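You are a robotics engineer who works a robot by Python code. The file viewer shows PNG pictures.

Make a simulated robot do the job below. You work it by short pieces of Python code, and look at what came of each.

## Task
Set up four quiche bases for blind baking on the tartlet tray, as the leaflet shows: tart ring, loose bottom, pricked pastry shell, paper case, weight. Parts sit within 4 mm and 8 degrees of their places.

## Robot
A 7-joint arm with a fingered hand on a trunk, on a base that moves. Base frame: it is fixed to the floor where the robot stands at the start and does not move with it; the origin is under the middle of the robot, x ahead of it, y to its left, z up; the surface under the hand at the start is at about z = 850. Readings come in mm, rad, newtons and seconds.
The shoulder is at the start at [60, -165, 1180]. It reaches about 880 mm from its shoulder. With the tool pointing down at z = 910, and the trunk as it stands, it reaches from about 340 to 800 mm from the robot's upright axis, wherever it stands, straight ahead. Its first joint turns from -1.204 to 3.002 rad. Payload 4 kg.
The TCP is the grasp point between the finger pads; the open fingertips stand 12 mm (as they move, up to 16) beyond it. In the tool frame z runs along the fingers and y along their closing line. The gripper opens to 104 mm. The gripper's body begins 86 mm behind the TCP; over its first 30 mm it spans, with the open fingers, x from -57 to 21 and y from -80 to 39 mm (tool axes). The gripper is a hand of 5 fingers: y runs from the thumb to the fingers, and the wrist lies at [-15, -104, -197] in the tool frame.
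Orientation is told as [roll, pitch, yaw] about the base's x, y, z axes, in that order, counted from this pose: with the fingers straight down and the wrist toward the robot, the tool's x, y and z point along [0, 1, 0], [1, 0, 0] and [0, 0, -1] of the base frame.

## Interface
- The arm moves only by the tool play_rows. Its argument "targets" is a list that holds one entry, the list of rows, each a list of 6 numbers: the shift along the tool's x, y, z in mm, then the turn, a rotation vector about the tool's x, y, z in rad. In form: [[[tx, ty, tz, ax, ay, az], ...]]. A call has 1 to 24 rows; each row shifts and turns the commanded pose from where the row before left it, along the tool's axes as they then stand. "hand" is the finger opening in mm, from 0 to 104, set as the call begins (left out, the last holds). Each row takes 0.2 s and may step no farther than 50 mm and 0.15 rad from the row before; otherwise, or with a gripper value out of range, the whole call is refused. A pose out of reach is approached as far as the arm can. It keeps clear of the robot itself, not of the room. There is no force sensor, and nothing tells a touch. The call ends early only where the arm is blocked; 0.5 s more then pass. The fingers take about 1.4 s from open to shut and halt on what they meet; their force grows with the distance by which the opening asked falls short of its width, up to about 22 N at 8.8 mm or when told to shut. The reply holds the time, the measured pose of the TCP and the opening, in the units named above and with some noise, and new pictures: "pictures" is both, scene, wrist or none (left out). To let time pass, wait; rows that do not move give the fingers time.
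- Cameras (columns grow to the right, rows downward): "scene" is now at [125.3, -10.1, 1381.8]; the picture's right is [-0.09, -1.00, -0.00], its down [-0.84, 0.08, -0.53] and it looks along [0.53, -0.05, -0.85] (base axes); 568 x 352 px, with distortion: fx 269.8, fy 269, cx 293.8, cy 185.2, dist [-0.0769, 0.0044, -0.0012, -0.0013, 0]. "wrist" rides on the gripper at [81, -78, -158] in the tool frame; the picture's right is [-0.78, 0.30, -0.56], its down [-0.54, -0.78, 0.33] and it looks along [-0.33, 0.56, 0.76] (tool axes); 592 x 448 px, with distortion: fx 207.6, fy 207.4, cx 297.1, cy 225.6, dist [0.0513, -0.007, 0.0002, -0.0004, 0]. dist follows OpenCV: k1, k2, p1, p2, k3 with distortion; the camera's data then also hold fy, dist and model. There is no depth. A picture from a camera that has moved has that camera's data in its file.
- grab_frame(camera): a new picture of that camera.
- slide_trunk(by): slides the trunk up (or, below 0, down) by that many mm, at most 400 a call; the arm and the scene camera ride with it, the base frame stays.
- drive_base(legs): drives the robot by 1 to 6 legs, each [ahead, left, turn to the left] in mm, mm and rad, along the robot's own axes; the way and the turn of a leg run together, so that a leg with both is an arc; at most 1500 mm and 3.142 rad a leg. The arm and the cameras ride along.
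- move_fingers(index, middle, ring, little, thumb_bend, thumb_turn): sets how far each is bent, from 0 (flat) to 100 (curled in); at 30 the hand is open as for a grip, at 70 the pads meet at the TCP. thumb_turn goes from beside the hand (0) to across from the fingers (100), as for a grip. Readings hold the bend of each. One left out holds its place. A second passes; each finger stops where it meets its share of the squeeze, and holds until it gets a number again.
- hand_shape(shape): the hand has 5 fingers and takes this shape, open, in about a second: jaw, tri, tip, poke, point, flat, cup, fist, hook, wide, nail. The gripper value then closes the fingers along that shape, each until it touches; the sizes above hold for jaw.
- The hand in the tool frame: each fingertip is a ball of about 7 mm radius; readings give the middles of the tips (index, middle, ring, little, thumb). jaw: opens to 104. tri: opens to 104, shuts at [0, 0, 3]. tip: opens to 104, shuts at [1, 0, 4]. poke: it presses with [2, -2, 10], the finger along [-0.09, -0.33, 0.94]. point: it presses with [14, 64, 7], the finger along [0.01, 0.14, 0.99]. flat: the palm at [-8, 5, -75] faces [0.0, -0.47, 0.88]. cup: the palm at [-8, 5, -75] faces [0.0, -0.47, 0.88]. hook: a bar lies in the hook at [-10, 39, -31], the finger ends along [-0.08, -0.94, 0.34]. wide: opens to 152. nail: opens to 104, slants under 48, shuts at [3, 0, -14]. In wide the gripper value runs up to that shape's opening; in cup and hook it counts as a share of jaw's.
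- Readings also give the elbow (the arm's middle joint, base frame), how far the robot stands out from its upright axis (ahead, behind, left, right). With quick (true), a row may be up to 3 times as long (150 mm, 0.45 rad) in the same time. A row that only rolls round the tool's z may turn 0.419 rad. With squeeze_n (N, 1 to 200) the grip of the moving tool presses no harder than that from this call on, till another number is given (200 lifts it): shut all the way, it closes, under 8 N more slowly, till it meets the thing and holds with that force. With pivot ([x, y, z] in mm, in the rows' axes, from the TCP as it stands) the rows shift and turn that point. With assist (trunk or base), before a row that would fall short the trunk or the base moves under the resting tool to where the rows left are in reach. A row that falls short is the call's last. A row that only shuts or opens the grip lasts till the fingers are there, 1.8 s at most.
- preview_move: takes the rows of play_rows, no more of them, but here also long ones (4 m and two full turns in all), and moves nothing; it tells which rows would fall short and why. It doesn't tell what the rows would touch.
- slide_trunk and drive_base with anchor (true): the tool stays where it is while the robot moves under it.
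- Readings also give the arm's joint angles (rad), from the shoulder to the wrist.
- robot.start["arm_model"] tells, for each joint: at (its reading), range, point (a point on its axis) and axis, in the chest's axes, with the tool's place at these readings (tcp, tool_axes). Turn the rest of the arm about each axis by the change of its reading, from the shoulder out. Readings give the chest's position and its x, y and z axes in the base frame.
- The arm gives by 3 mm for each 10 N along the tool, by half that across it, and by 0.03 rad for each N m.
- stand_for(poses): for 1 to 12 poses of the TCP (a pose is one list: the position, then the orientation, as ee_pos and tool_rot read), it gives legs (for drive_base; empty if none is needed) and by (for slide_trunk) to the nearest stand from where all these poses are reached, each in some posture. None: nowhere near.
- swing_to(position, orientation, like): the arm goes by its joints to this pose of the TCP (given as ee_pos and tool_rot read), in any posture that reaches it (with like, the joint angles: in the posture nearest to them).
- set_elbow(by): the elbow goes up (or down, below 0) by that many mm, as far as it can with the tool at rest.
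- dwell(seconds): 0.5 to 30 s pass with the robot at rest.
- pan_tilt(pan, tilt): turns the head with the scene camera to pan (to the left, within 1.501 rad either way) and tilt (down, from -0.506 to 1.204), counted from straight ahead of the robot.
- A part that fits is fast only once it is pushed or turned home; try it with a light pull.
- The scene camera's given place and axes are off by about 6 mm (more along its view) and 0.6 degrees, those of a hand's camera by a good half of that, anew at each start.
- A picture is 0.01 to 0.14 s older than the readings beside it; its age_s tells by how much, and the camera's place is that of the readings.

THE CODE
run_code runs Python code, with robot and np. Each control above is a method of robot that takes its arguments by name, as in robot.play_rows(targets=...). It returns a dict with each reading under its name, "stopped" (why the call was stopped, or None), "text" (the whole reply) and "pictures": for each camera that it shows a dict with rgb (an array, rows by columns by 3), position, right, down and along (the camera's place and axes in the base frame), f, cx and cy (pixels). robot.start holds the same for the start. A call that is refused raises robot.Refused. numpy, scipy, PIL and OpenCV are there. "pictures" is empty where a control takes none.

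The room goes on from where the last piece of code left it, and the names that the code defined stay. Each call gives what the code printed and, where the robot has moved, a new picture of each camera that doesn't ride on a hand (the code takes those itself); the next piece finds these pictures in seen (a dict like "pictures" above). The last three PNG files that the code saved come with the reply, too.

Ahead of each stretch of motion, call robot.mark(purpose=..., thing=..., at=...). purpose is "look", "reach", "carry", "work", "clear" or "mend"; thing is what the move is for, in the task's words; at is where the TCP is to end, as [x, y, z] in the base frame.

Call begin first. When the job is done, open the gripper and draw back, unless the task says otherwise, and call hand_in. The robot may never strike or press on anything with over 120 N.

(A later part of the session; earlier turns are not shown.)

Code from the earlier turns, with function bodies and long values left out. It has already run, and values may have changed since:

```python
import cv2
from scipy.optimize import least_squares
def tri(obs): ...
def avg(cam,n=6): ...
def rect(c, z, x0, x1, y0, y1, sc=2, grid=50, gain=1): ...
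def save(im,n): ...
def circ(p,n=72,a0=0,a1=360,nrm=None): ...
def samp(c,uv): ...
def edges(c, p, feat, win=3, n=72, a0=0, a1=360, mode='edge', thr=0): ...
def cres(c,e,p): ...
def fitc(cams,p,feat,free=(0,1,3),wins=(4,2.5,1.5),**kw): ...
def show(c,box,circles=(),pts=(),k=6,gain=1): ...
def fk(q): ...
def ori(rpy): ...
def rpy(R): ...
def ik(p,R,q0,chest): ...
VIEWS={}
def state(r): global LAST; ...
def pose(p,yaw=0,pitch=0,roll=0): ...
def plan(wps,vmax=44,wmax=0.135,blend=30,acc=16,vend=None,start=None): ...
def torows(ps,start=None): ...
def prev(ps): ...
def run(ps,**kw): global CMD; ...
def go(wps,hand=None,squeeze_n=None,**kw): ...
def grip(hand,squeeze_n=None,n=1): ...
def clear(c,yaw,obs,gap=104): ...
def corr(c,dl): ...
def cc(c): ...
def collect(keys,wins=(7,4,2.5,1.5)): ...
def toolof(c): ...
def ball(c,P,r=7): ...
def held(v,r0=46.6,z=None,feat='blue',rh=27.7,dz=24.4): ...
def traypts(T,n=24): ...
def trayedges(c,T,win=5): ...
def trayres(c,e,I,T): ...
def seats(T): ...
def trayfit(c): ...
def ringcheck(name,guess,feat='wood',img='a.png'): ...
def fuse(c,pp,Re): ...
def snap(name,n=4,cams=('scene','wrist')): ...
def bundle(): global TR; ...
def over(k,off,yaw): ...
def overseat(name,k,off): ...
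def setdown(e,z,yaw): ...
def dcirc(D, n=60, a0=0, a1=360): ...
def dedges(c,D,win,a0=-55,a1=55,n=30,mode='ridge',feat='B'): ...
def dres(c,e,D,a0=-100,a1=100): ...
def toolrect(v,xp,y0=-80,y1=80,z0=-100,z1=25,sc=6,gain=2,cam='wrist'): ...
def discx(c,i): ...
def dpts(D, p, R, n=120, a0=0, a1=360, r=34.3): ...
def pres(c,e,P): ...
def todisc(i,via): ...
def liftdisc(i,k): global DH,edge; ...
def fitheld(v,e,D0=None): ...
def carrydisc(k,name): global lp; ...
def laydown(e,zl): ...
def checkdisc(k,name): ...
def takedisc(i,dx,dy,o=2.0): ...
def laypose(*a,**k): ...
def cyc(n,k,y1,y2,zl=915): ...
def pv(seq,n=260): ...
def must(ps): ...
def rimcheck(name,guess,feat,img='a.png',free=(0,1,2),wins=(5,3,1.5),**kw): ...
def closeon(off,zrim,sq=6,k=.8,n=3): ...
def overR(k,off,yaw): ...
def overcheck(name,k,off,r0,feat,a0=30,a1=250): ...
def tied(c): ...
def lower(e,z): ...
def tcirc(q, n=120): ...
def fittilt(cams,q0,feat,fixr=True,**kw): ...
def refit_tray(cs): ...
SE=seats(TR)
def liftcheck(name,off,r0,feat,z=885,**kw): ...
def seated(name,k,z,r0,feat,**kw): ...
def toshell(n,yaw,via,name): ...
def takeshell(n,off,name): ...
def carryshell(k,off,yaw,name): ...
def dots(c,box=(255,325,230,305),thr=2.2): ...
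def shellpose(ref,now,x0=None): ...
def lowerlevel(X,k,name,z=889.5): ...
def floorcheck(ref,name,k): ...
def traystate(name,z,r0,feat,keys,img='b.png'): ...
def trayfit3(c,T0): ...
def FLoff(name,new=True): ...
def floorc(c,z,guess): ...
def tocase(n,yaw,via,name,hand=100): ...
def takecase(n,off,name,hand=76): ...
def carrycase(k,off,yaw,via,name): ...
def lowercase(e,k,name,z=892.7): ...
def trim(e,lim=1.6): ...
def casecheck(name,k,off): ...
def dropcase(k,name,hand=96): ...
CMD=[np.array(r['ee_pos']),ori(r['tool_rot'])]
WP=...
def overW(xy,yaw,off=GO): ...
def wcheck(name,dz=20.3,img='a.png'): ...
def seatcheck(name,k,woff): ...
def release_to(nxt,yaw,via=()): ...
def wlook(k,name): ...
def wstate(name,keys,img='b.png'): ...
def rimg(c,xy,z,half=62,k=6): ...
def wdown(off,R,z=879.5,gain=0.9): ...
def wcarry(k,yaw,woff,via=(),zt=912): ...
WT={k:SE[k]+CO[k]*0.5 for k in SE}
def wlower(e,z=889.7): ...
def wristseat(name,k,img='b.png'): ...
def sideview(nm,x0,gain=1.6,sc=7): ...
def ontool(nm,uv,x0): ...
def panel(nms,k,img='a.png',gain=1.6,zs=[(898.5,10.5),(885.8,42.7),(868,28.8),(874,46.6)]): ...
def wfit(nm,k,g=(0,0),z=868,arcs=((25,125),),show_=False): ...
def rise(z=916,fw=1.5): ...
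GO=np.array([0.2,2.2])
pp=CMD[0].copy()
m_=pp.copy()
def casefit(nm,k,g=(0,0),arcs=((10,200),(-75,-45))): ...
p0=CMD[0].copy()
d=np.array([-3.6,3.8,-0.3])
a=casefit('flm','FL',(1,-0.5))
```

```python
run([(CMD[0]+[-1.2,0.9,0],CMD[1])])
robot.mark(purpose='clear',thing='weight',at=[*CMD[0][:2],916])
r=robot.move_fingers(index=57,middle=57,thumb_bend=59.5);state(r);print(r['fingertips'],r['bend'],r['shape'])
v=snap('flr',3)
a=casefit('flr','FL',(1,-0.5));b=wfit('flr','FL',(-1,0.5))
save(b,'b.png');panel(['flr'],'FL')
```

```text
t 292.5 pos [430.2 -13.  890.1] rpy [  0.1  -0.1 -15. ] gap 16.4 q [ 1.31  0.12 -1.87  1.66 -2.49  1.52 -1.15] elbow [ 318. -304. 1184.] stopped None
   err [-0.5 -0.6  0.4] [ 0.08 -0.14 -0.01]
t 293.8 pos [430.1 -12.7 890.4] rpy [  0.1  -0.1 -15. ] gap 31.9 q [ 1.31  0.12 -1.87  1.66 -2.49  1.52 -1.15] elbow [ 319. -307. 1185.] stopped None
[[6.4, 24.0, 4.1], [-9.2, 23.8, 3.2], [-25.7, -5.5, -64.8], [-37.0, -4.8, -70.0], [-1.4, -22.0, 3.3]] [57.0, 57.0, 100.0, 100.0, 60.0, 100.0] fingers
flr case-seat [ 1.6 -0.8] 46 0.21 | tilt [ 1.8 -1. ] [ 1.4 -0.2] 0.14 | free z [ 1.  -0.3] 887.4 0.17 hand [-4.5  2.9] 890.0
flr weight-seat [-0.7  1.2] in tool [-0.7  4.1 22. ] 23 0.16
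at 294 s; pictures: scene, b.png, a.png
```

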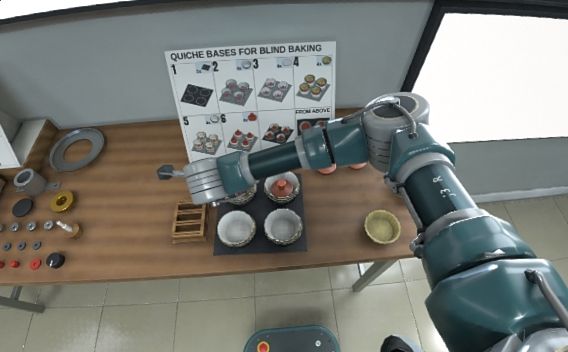

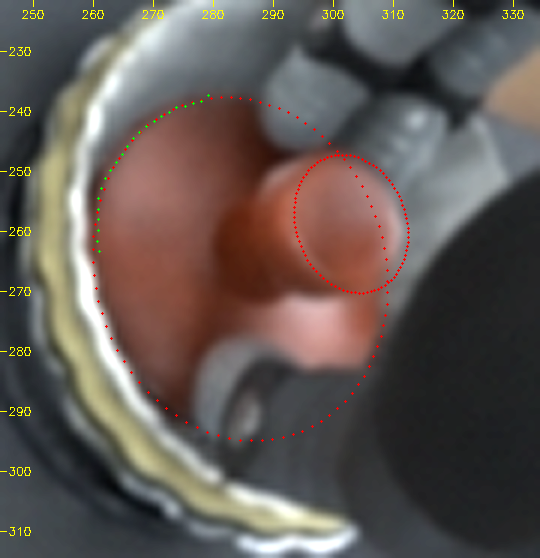

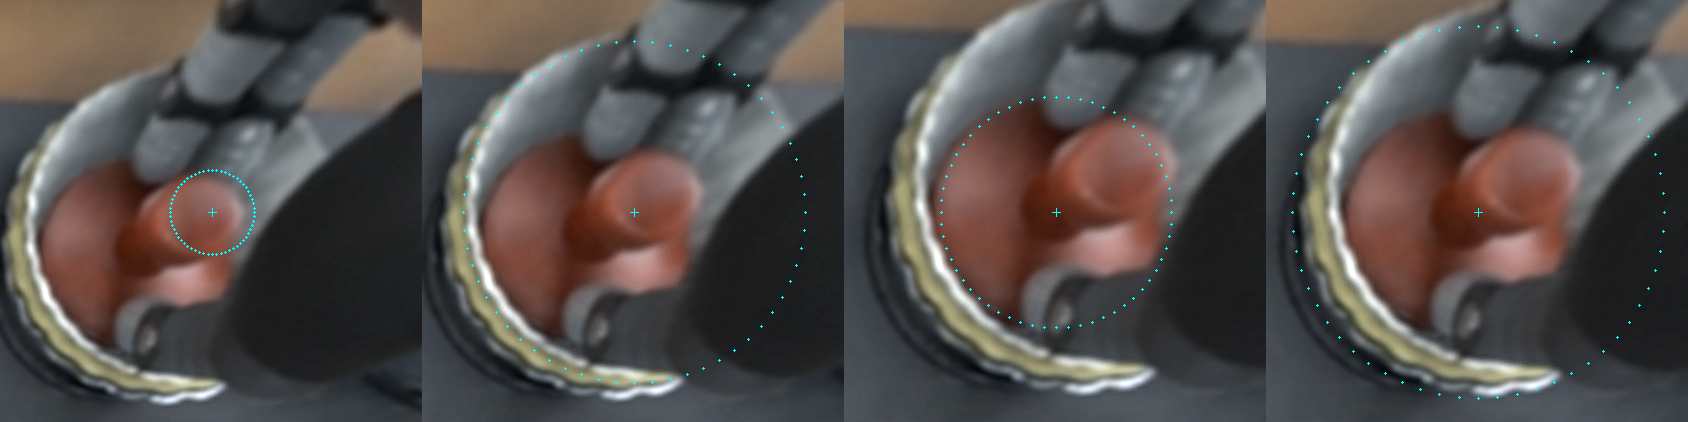

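```python
ps=rise(fw=2);must(ps);run(ps)
yaw=-15
t=overW(WP['w1'],yaw,GO)
ps=plan([pose([438,-70,938],yaw),pose([465,-250,942],yaw),pose([*t,936],yaw),pose([*t,912],yaw)],vmax=44,acc=14,vend=8,blend=25)
must(ps)
robot.mark(purpose='reach',thing='weight',at=[*t,879.5])
r=run(ps,hand=38)
off,R,q=wlook('w1','w1h')
def wstate(name,keys,img='b.png'):
    cs=cc(VIEWS[name]['scene']);T=refit_tray(cs);S_=seats(T);res=[];rows=[]
    for k in ['FL','FR','NL','NR']:
        q,E,m=fitc([cs],[*S_[k],885.8,42.7],'B',wins=(2.5,1.5));print(f'{k} case {(q[:2]-S_[k]).round(1)} r{q[3]:.1f} m{m:.2f} n{len(E[0])}')
        x,y=S_[k];col=[]
        for z,rr in [(897.5,10.5),(885.8,42.9),(868,28.8)]:
            im=rect(cs,z,x-53,x+53,y-53,y+53,sc=4,grid=0,gain=1.15)[:422,:422].copy()
            for a in np.radians(np.arange(0,360,6 if rr>20 else 20)): cv2.circle(im,(int(round(212+rr*4*np.cos(a))),int(round(212+rr*4*np.sin(a)))),1,(0,255,255),-1)
            cv2.drawMarker(im,(212,212),(0,255,255),cv2.MARKER_CROSS,9,1);col.append(im)
        if k in keys: rows.append(np.vstack(col))
    save(np.hstack(rows),img)
wstate('w1h',['FL','FR'])
```

```text
4 every row is in reach
t 295.3 pos [433.2 -11.8 916.1] rpy [  0.   -0.1 -15. ] gap 32.8 q [ 1.35  0.13 -1.83  1.7  -2.44  1.55 -1.17] elbow [ 323. -304. 1202.] stopped None
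   err [0.6 1.1 0.1] [-0.03 -0.11 -0.01]
12 every row is in reach
t 298.2 pos [ 508.1 -348.   911.1] rpy [  0.   -0.1 -15. ] gap 38.1 q [ 1.45  0.94 -1.93  1.79 -2.48  0.99 -1.62] elbow [ 205. -546. 1246.] stopped None
   err [-0.  -1.7 -0.9] [-0.03 -0.11 -0.01]
[ 511.5 -346.9  858.    28.8] 0.21 in tool [ 1.2  3.3 52.6] p [ 508.  -347.3  910.6]
tray [375.532 -67.991  -0.035 848.274 112.945] [12, 22, 24, 20]
FL case [ 3.4 -0.5] r43.2 m0.12 n65
FR case [-0.2 -1.7] r44.5 m0.26 n65
NL case [-0.6 -1. ] r43.0 m0.10 n71
NR case [0.1 0.9] r42.8 m0.21 n72
at 298 s; pictures: scene, a.png, b.png
```

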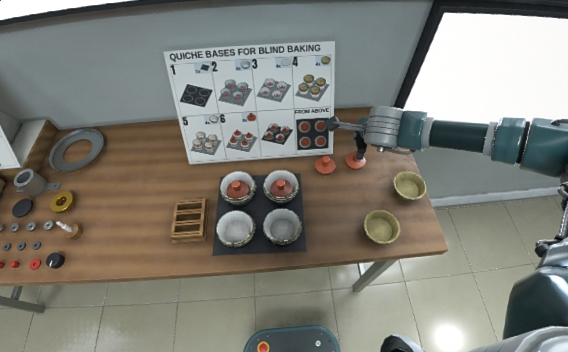

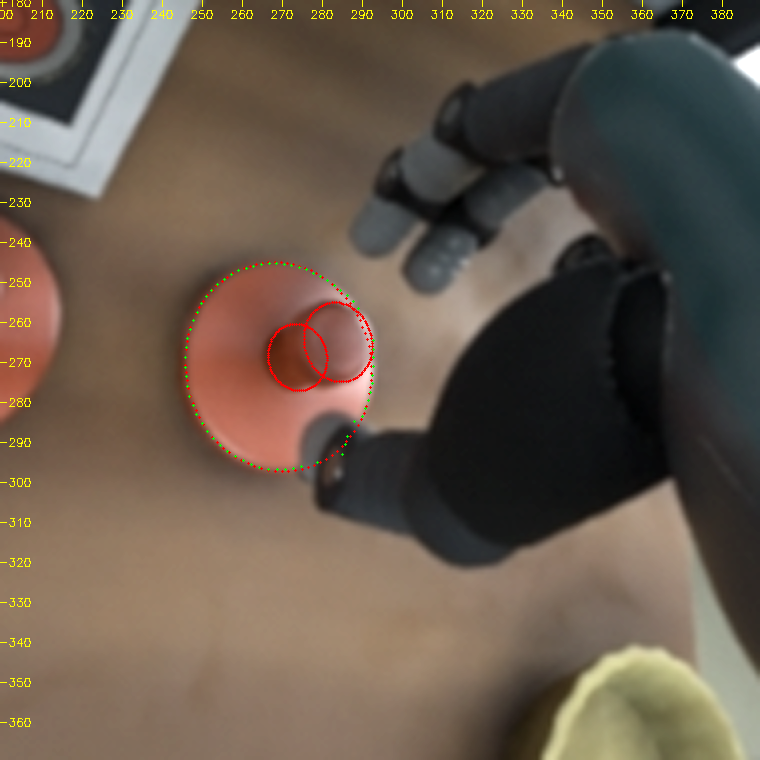

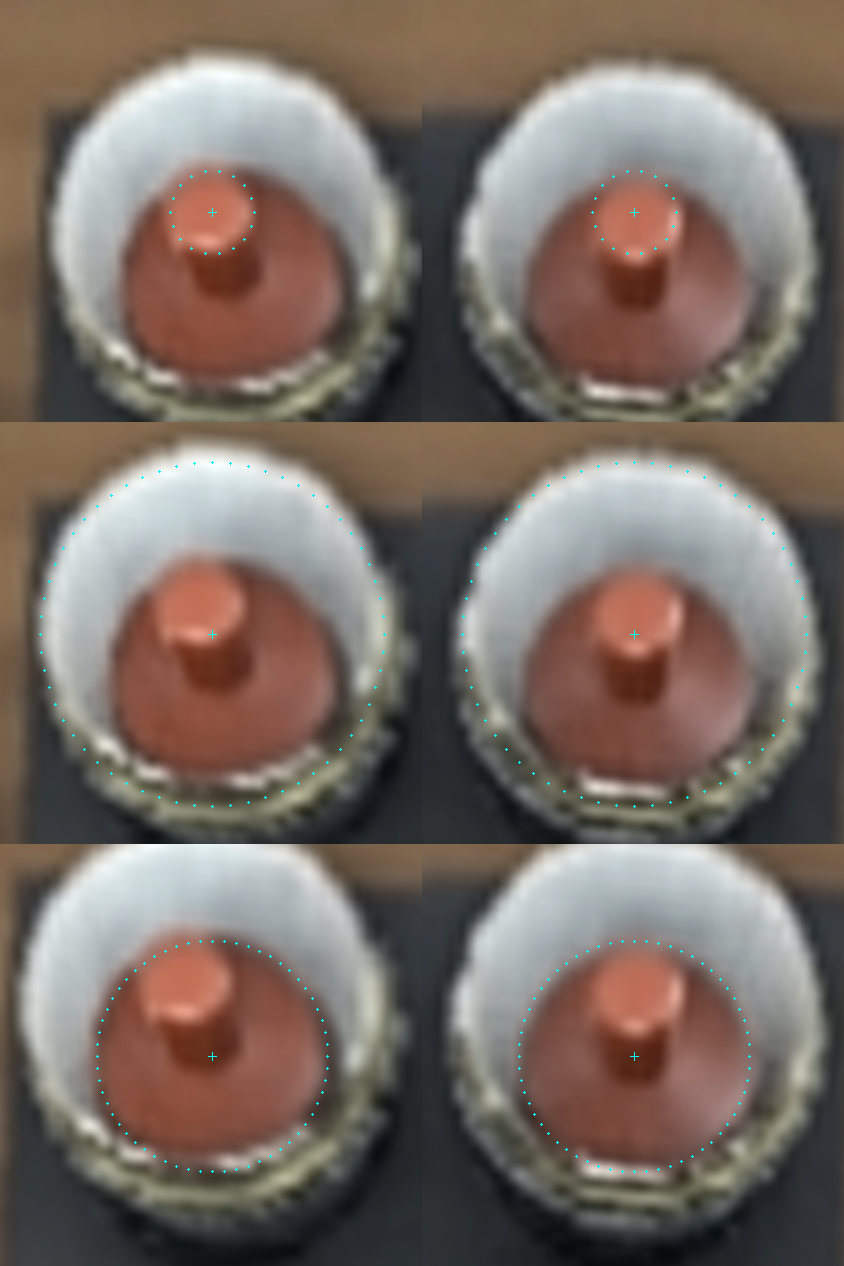

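```python
wdown(off,R,z=880,gain=0.7)
off,R,q=wlook('w1','w1d')
if np.linalg.norm(off[:2]-GO)<2.5:
    r=grip(8,squeeze_n=8,n=1)
    off,R,q=wlook('w1','w1g')
```

```text
t 299.2 pos [ 508.7 -343.7  879. ] rpy [  0.1  -0.1 -15. ] gap 38.1 q [ 1.39  0.9  -1.95  1.73 -2.55  0.94 -1.56] elbow [ 213. -539. 1234.] stopped None
   err [-0.3  2.2 -1. ] [ 0.08 -0.14  0.05]
[ 511.3 -345.6  858.    28.8] 0.17 in tool [-1.8  2.1 20.7] p [ 509.7 -343.4  878.7]
t 300.3 pos [ 509.5 -345.6  877.9] rpy [  0.1  -0.1 -15. ] gap 17.4 q [ 1.39  0.9  -1.95  1.73 -2.55  0.94 -1.56] elbow [ 211. -539. 1230.] stopped None
   err [ 0.5  0.3 -2.1] [ 0.08 -0.14 -0.01]
   tips [[7.9, 13.9, 3.2], [-8.7, 15.3, 3.5], [-24.9, -6.9, -59.2], [-36.1, -8.0, -65.0], [0.2, -15.3, 2.4]] bend [65.0, 64.0, 98.0, 99.0, 63.0, 100.0]
[ 511.2 -346.1  858.    28.8] 0.2 in tool [-0.8  1.6 20. ] p [ 509.9 -345.   878. ]
at 300 s; pictures: scene, a.png
```

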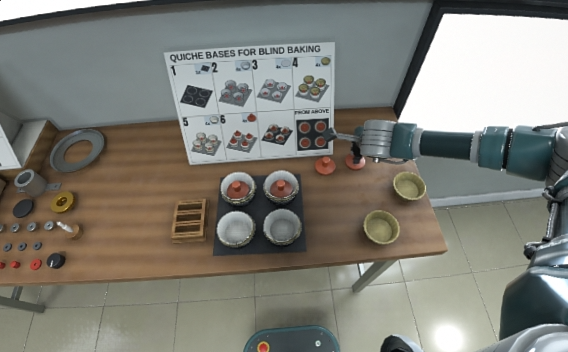

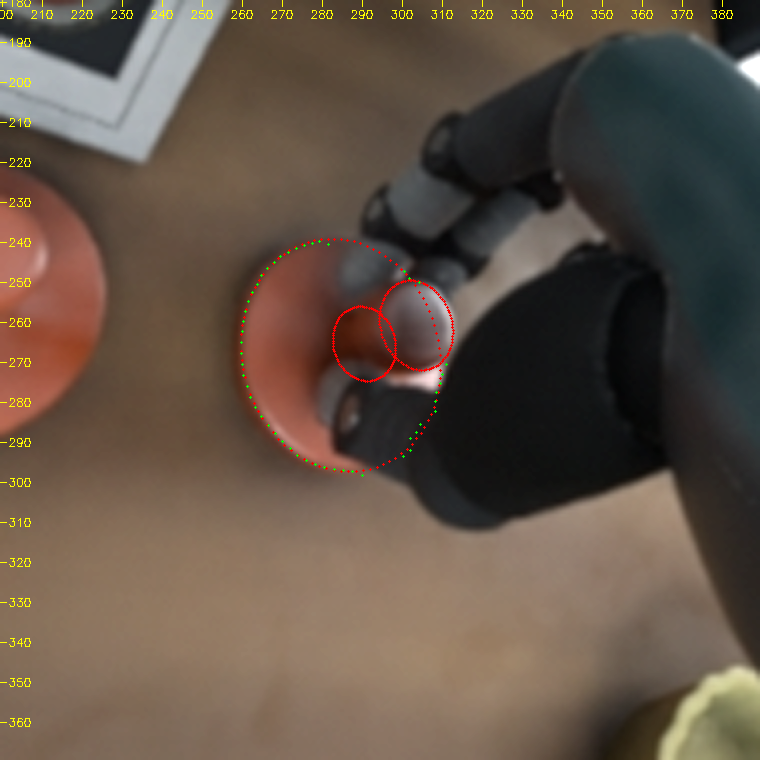

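```python
def wcarry(k,yaw,woff,via=(),zt=912):
    robot.mark(purpose='carry',thing='weight',at=[*SE[k],889.5])
    p0=CMD[0].copy();t=overW(WT[k],yaw,woff)
    ps=[(p0+[0,0,1.5],CMD[1])]+plan([(np.r_[p0[:2],915],CMD[1])]+[pose(x[:3],x[3] if len(x)>3 else yaw) for x in via]+[pose([*t,945],yaw),pose([*t,zt],yaw)],vmax=44,acc=8,vend=6,blend=20,start=(p0+[0,0,1.5],CMD[1]))
    must(ps);return run(ps)
woff=np.array([0.2,1.5])
r=wcarry('NL',-8,woff,via=[(480,-325,945,-15),(380,-170,950,-11)])
v=snap('w1o',3);p,R,c=held(v);print(LAST['fingertips'])
a=casefit('w1o','NL',(-0.5,-1.5));b=wfit('w1o','NL',(0,0),z=p[2]-20.3,arcs=((25,165),))
save(a,'a.png');save(b,'c.png')
wristseat('w1o','FL')
```

```text
17 every row is in reach
t 304.1 pos [319.   -8.2 912.4] rpy [ 0.2 -0.1 -7.9] gap 15.2 q [ 1.32  0.1  -1.94  2.   -2.52  1.69 -0.98] elbow [ 320. -298. 1194.] stopped None
   err [-0.4  1.8  0.4] [ 0.16 -0.08  0.09]
[[9.4, 10.9, 3.5], [-8.9, 14.3, 4.3], [-25.0, -3.5, -66.5], [-36.1, -6.0, -70.4], [0.4, -13.1, 1.7]]
w1o case-seat [-0.4 -2.1] 48 0.2 | tilt [-0.2 -2.3] [ 1.9 -0.3] 0.14 | free z [-1.  -1.4] 888.1 0.15 hand [-3.5  2.8] 912.1
w1o weight-seat [-2.3  2.1] in tool [-0.7  1.3 20.3] 27 0.2
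FL ts [ 1.2 -1.2] case [ 1.3 -0.2] 888.6 0.2 weight [2.5 1. ] 0.38
at 304 s; pictures: scene, a.png, c.png, b.png
```

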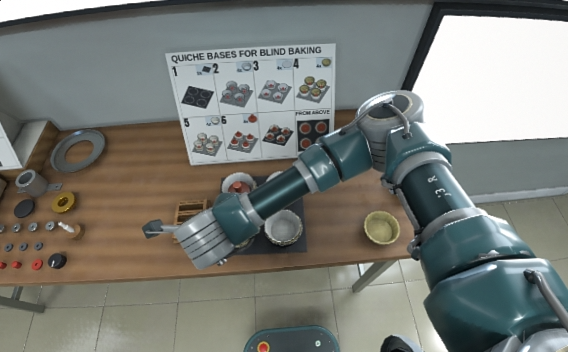

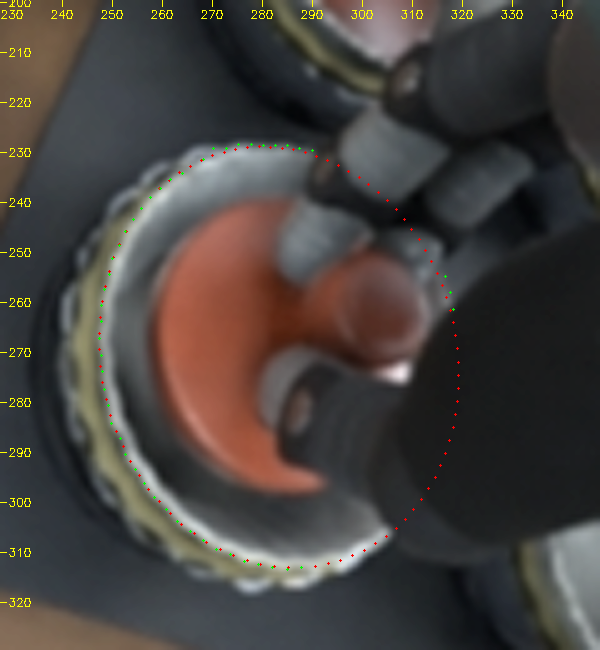

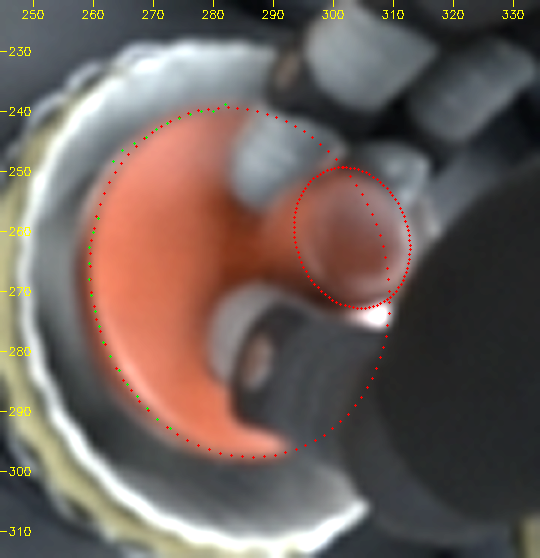

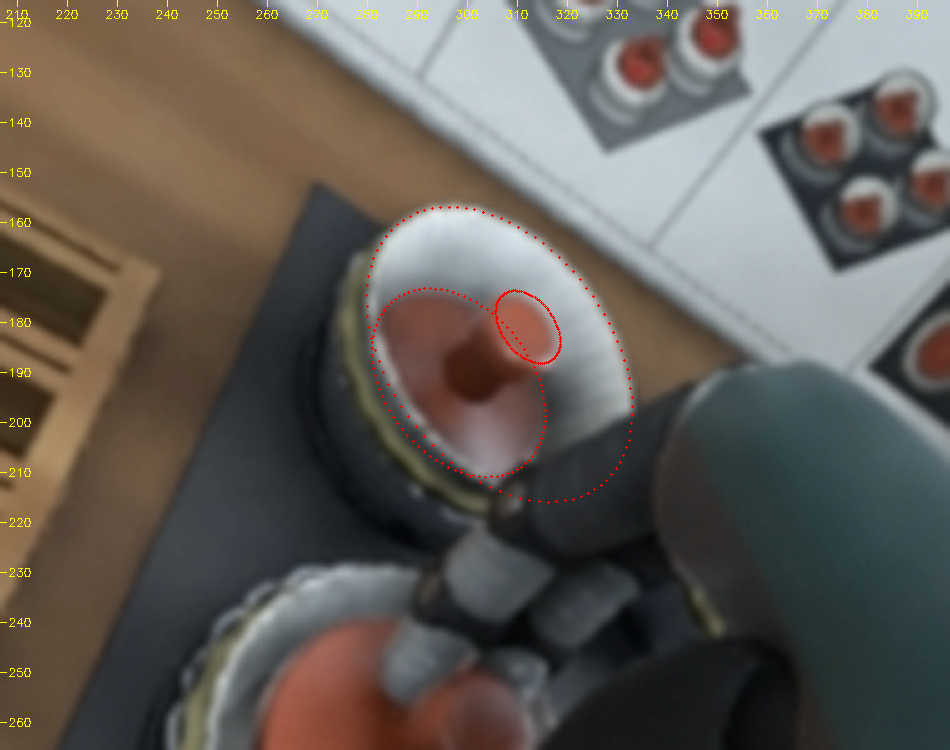

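```python
wlower(np.array([-1.6,2.6]),z=889)
v=snap('w1s',3);p,R,c=held(v);print(LAST['fingertips'])
a=casefit('w1s','NL',(-0.5,-1.5));b=wfit('w1s','NL',(0,0),z=p[2]-20.3)
save(b,'c.png');panel(['w1s'],'NL')
```

```text
t 305.2 pos [320.1 -10.3 889.9] rpy [ 0.2 -0.1 -7.9] gap 15.2 q [ 1.29  0.1  -1.98  1.96 -2.56  1.66 -0.97] elbow [ 315. -299. 1184.] stopped None
   err [-0.9  2.3  0.9] [ 0.16 -0.08  0.09]
[[9.4, 10.9, 3.5], [-8.9, 14.3, 4.3], [-25.0, -3.5, -66.5], [-36.1, -6.0, -70.4], [0.4, -13.1, 1.7]]
w1s case-seat [-0.5 -2.5] 52 0.25 | tilt [-0.5 -2.4] [0.8 1.2] 0.14 | free z [-0.7 -2.3] 886.7 0.18 hand [-1.7 -0.5] 889.1
w1s weight-seat [-1.5 -2.1] in tool [-1.7  0.5 20.3] 30 0.25
at 305 s; pictures: scene, c.png, a.png
```

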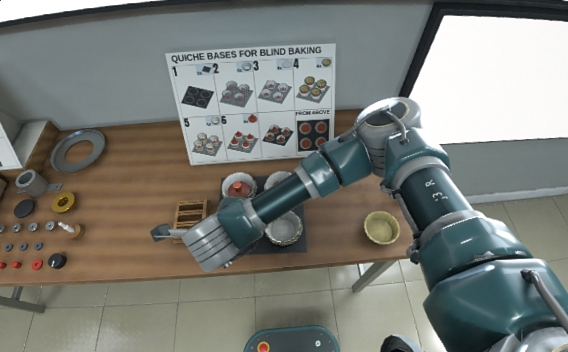

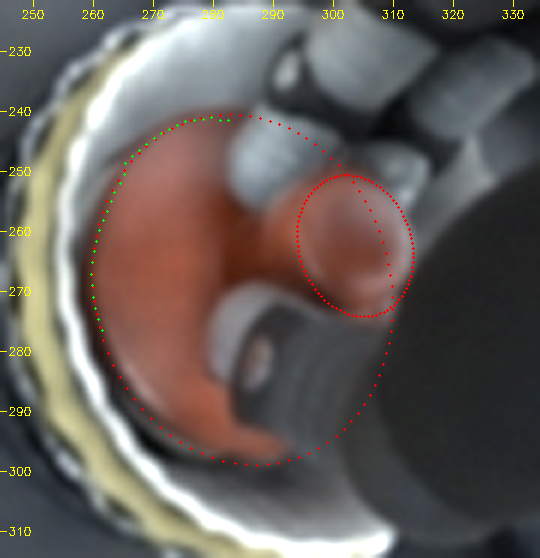

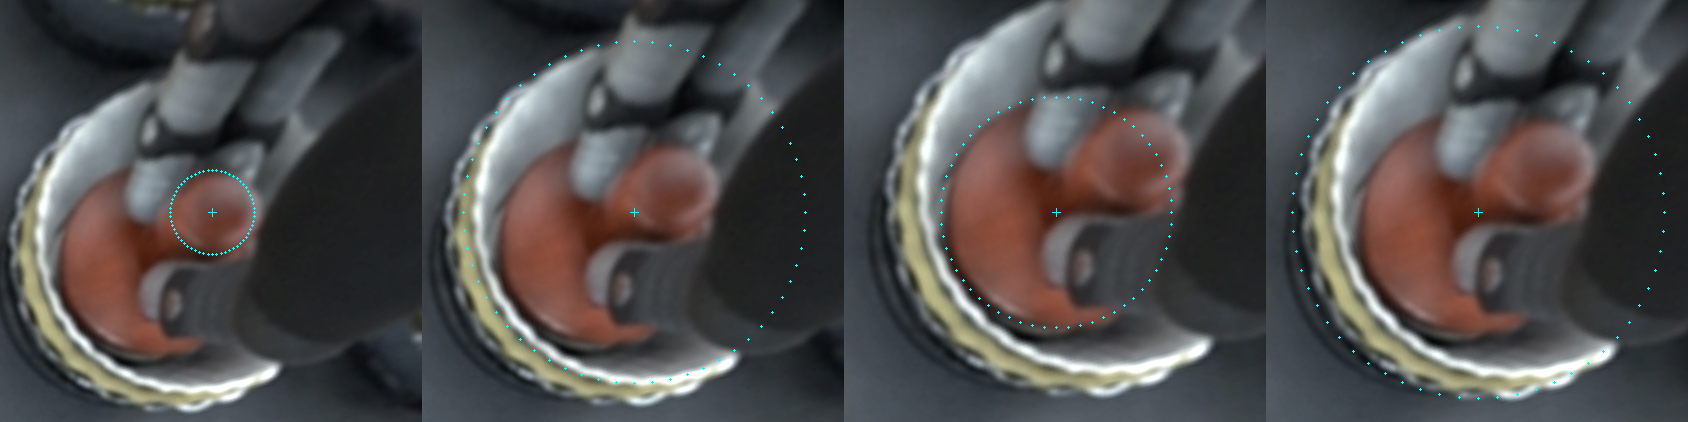

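```python
run([(CMD[0]+[0.4,1.3,-0.8],CMD[1])])
robot.mark(purpose='clear',thing='weight',at=[*CMD[0][:2],916])
r=robot.move_fingers(index=58,middle=58,thumb_bend=59.5);state(r);print(r['fingertips'],r['bend'],r['shape'])
v=snap('w1r',3)
a=casefit('w1r','NL',(-0.5,-1.5));b=wfit('w1r','NL',(-1,-1))
save(b,'b.png');panel(['w1r'],'NL')
```

```text
t 305.6 pos [321.  -10.5 888.8] rpy [ 0.2 -0.2 -7.9] gap 15.7 q [ 1.29  0.1  -1.98  1.96 -2.56  1.65 -0.97] elbow [ 315. -299. 1184.] stopped None
   err [-0.4  0.8  0.6] [ 0.15 -0.19  0.09]
t 306.9 pos [320.1 -11.  888.4] rpy [ 0.2 -0.1 -7.9] gap 28.6 q [ 1.29  0.1  -1.98  1.96 -2.56  1.65 -0.97] elbow [ 316. -298. 1181.] stopped None
[[7.5, 21.3, 2.9], [-9.9, 22.4, 3.9], [-25.0, -3.5, -66.5], [-36.1, -6.0, -70.4], [-0.7, -21.8, 2.0]] [60.0, 58.0, 100.0, 100.0, 58.0, 100.0] fingers
w1r case-seat [-1.2  0. ] 29 0.74 | tilt [-1.2  0. ] [-3.2 -2.3] 0.48 | free z [-1.8  0.8] 887.7 0.53 hand [-1.8  0.5] 888.2
w1r weight-seat [ 2.7 -0.3] in tool [-0.3  4.5 20.2] 19 0.56
at 307 s; pictures: scene, b.png, a.png
```

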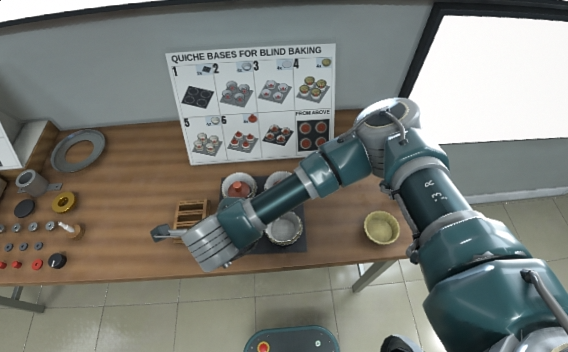

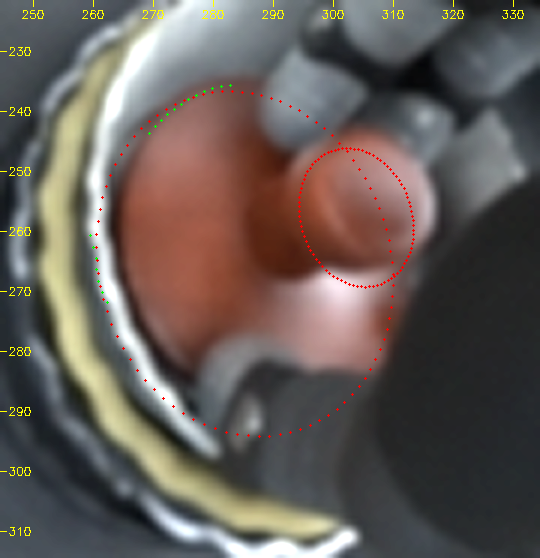

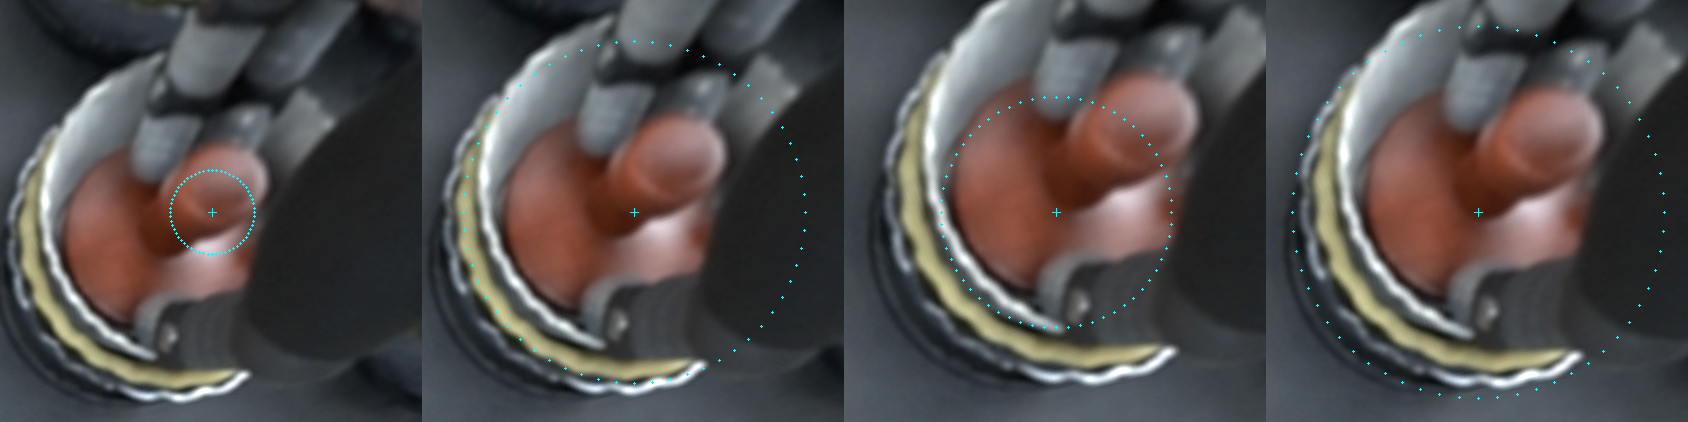

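```python
p,R,c=held(VIEWS['w1r']);ts,_=trayfit(c);s=SE['NL']+ts
save(show(c,(228,358,190,330),[],[],k=8,gain=1.5),'a.png')
a=casefit('w1r','NL',(8,-4));save(a,'b.png')
save(show(cc(VIEWS['w1r']['scene']),(200,290,200,270),[],[],k=12,gain=1.3),'c.png')
```

```text
w1r case-seat [ 7.1 -3.8] 47 0.21 | tilt [ 7.1 -4. ] [ 1.2 -0.1] 0.13 | free z [ 6.3 -3.4] 887.4 0.16 hand [-1.8  0.5] 888.2
at 307 s; pictures: a.png, b.png, c.png
```

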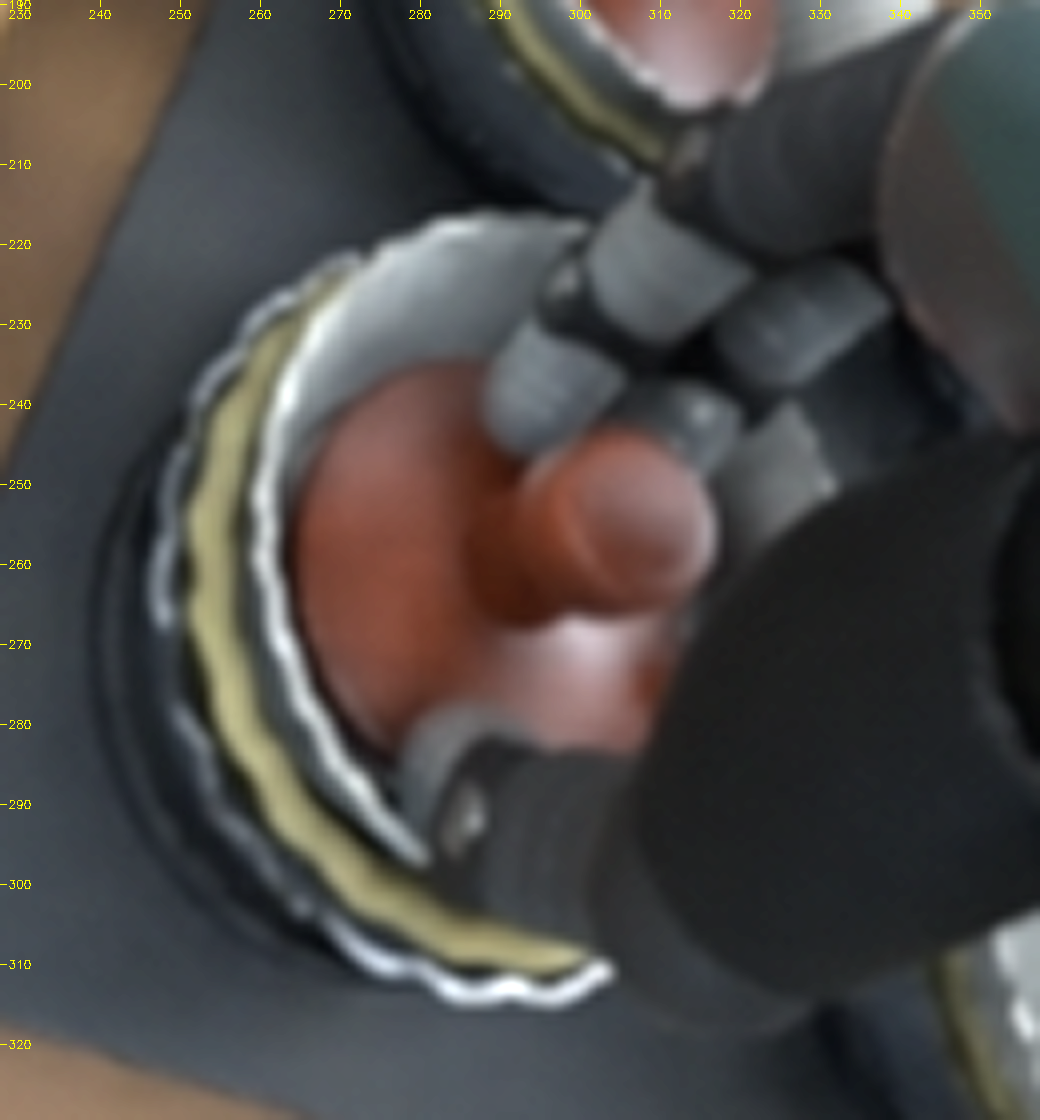

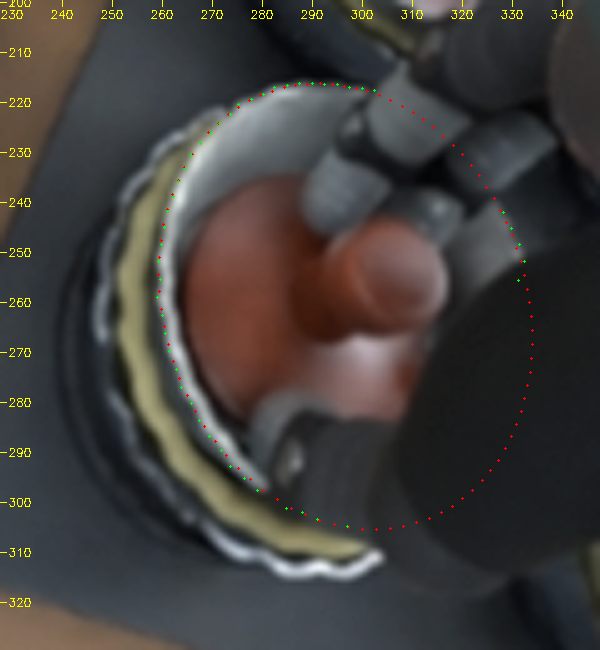

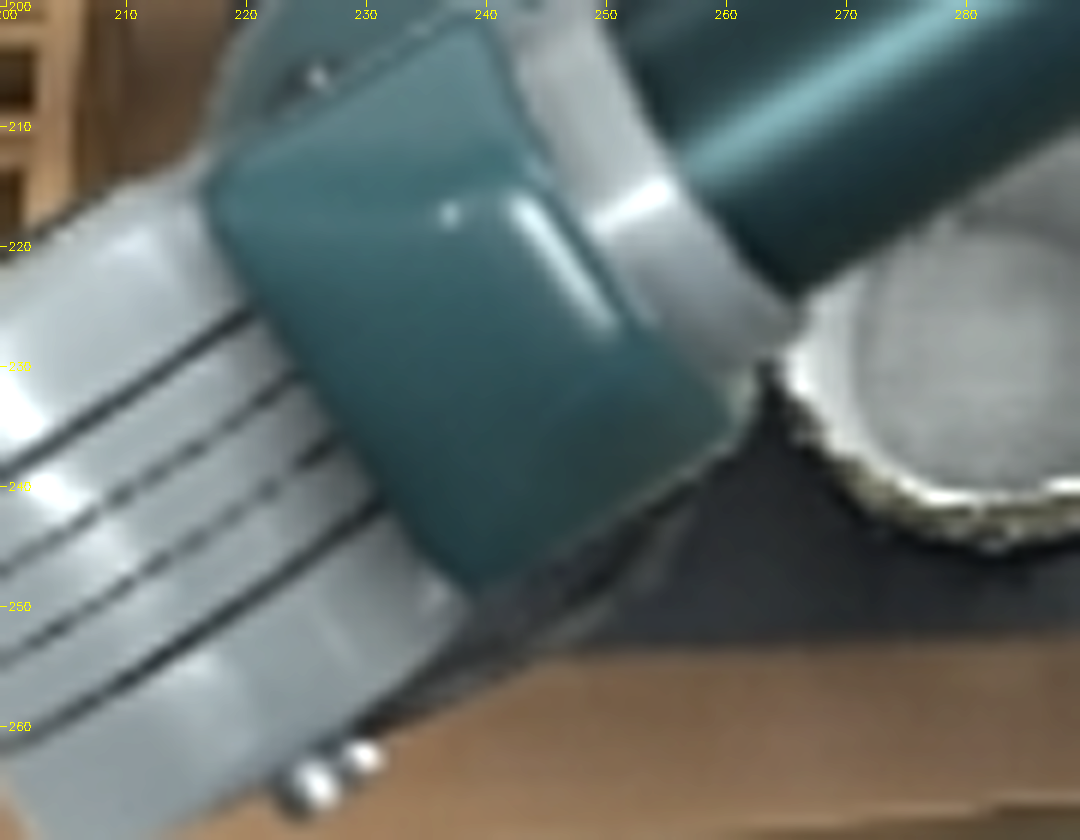

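```python
p0=CMD[0].copy();fy=CMD[1][:,1];fx=CMD[1][:,0]
tgt=p0+[0,0,6]+fy*4.5-fx*2.5
robot.mark(purpose='mend',thing='weight',at=[*SE['NL'],894.5])
run([(p0+[0,0,2.5]+fy*0.5,CMD[1]),(p0+[0,0,5]+fy*3-fx*1.5,CMD[1]),(tgt,CMD[1])])
v=snap('nl_up',3);print(LAST['fingertips'])
a=casefit('nl_up','NL',(7,-4));b=wfit('nl_up','NL',(6,-3.5),arcs=((25,110),))
save(b,'b.png');panel(['w1s','w1r','nl_up'],'NL')
```

```text
t 308.2 pos [323.8 -15.3 893.2] rpy [ 0.2 -0.1 -7.9] gap 31.8 q [ 1.3   0.11 -1.98  1.97 -2.56  1.65 -0.98] elbow [ 319. -305. 1185.] stopped None
   err [-1.8 -0.9 -1. ] [ 0.16 -0.08  0.09]
[[6.3, 23.8, 3.8], [-11.6, 24.1, 2.1], [-25.0, -3.5, -66.5], [-36.1, -6.0, -70.4], [-0.7, -21.8, 2.0]]
nl_up case-seat [ 6.1 -3.5] 52 0.29 | tilt [ 6.3 -3.6] [1.8 0.3] 0.16 | free z [ 5.7 -3. ] 887.4 0.22 hand [ 2.9 -3. ] 893.0
nl_up weight-seat [ 5.7 -3.5] in tool [-0.2  2.8 25. ] 30 0.18
at 308 s; pictures: scene, b.png, a.png
```

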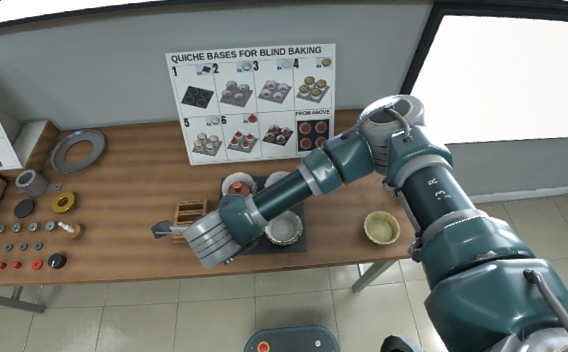

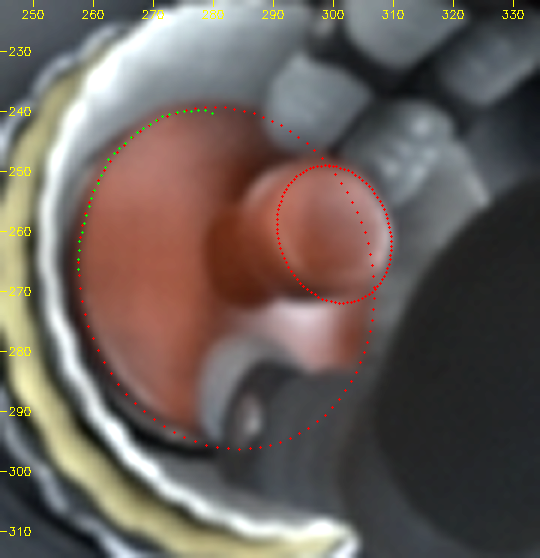

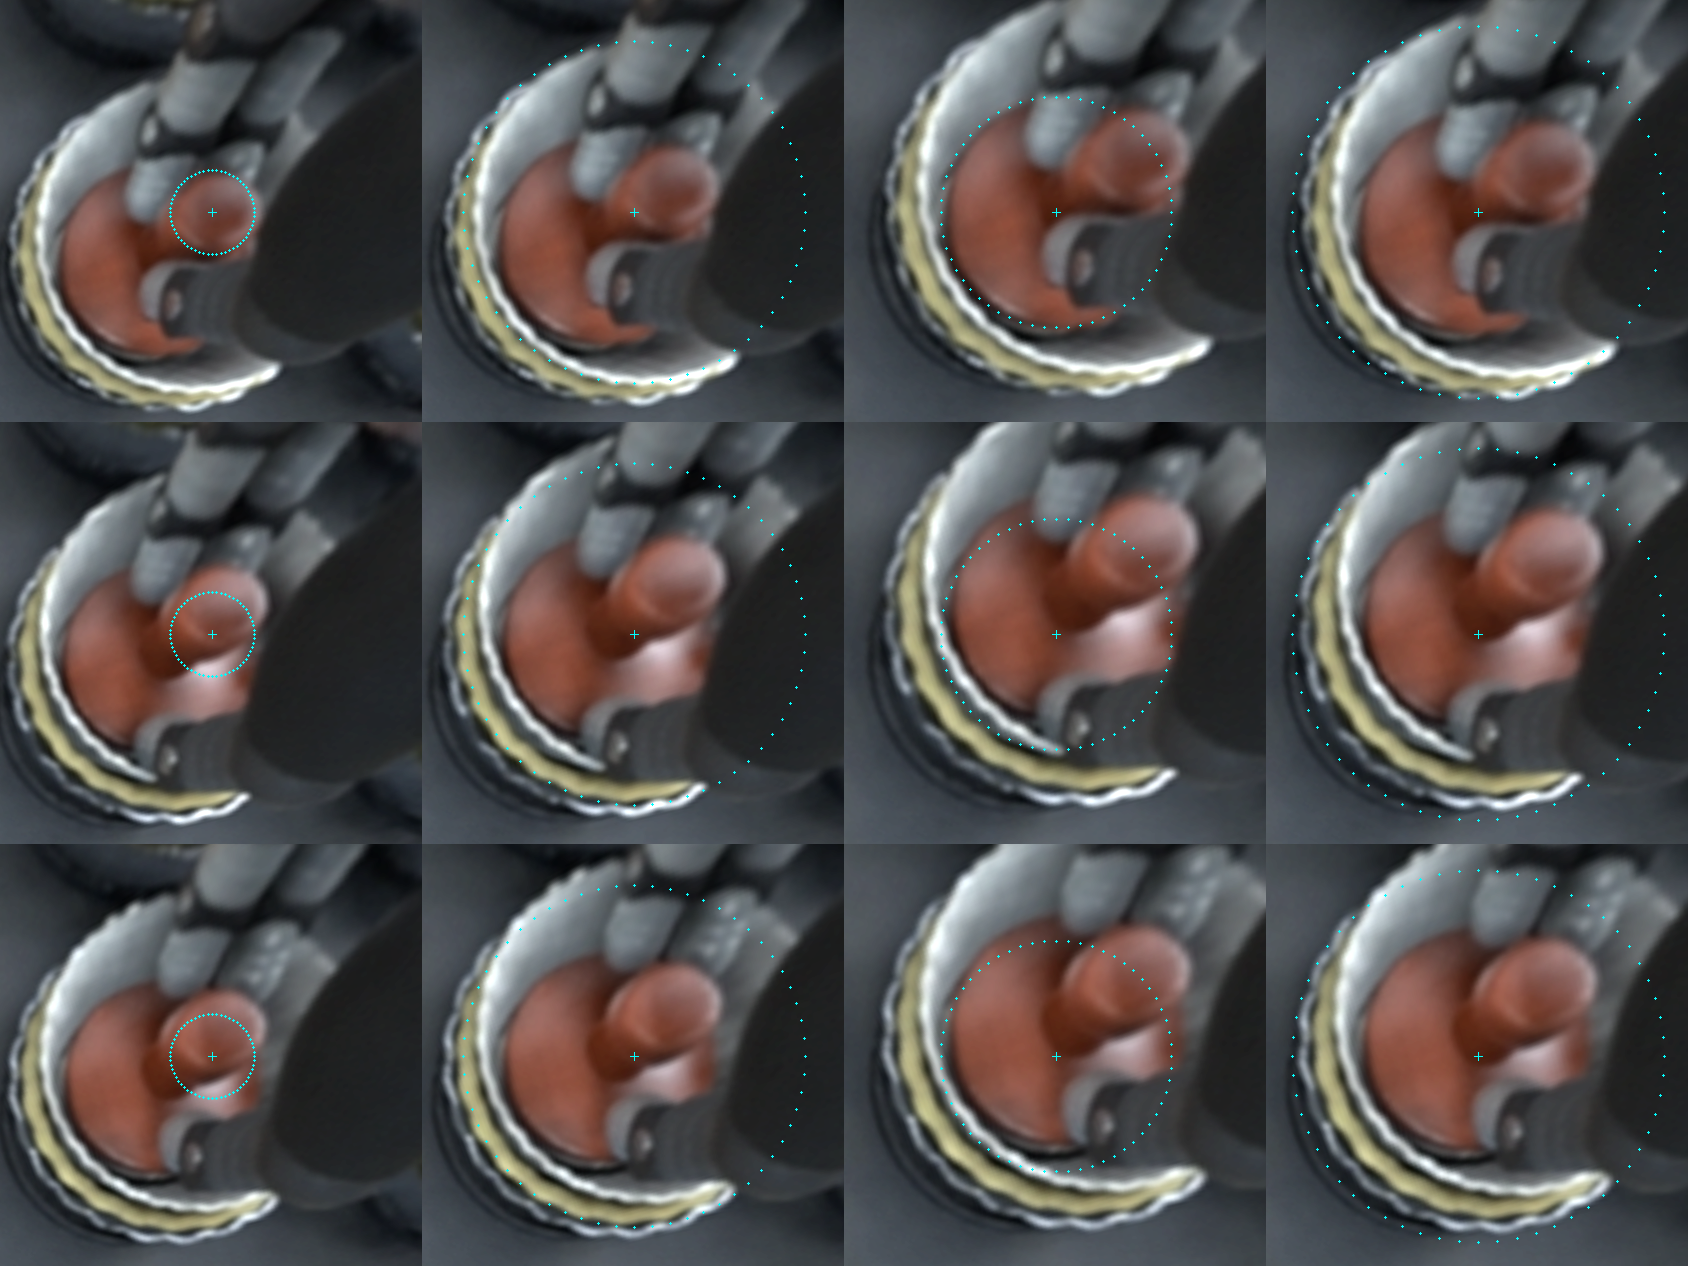

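```python
r=grip(12,squeeze_n=8,n=1)
p0=CMD[0].copy();d=np.array([-6.2,3.4,-0.3])
run([(p0+d*f,CMD[1]) for f in (0.1,0.35,0.65,0.9,1)])
v=snap('nlm',3);print(LAST['fingertips'])
a=casefit('nlm','NL',(0.5,-0.5));b=wfit('nlm','NL',(-0.5,0))
save(a,'b.png');panel(['w1s','nlm'],'NL')
```

```text
t 309.6 pos [323.9 -15.2 893. ] rpy [ 0.2 -0.2 -7.9] gap 14.0 q [ 1.3   0.11 -1.98  1.97 -2.56  1.65 -0.98] elbow [ 319. -305. 1185.] stopped None
   err [-1.7 -0.8 -1.2] [ 0.15 -0.19  0.09]
   tips [[7.9, 13.7, 3.9], [-9.2, 13.1, 4.4], [-24.5, -6.4, -59.8], [-34.7, -7.5, -66.5], [0.2, -15.2, 3.0]] bend [65.0, 66.0, 98.0, 100.0, 64.0, 100.0]
t 311.1 pos [318.7 -10.9 892.2] rpy [ 0.2 -0.2 -7.9] gap 14.7 q [ 1.3   0.1  -1.98  1.97 -2.56  1.66 -0.97] elbow [ 318. -298. 1184.] stopped None
   err [-0.7  0.1 -1.7] [ 0.15 -0.19  0.09]
[[8.3, 13.3, 3.7], [-9.2, 13.1, 4.4], [-26.7, -4.9, -65.0], [-37.5, -5.5, -70.6], [0.2, -15.2, 3.0]]
nlm case-seat [ 2.5 -2.8] 50 0.22 | tilt [ 2.8 -2.7] [2.1 0.8] 0.23 | free z [ 1.9 -2.1] 887.9 0.19 hand [-2.7 -0.6] 892.9
nlm weight-seat [-2.7  0.6] in tool [ 1.  -0.2 24.9] 26 0.3
at 311 s; pictures: scene, b.png, a.png
```

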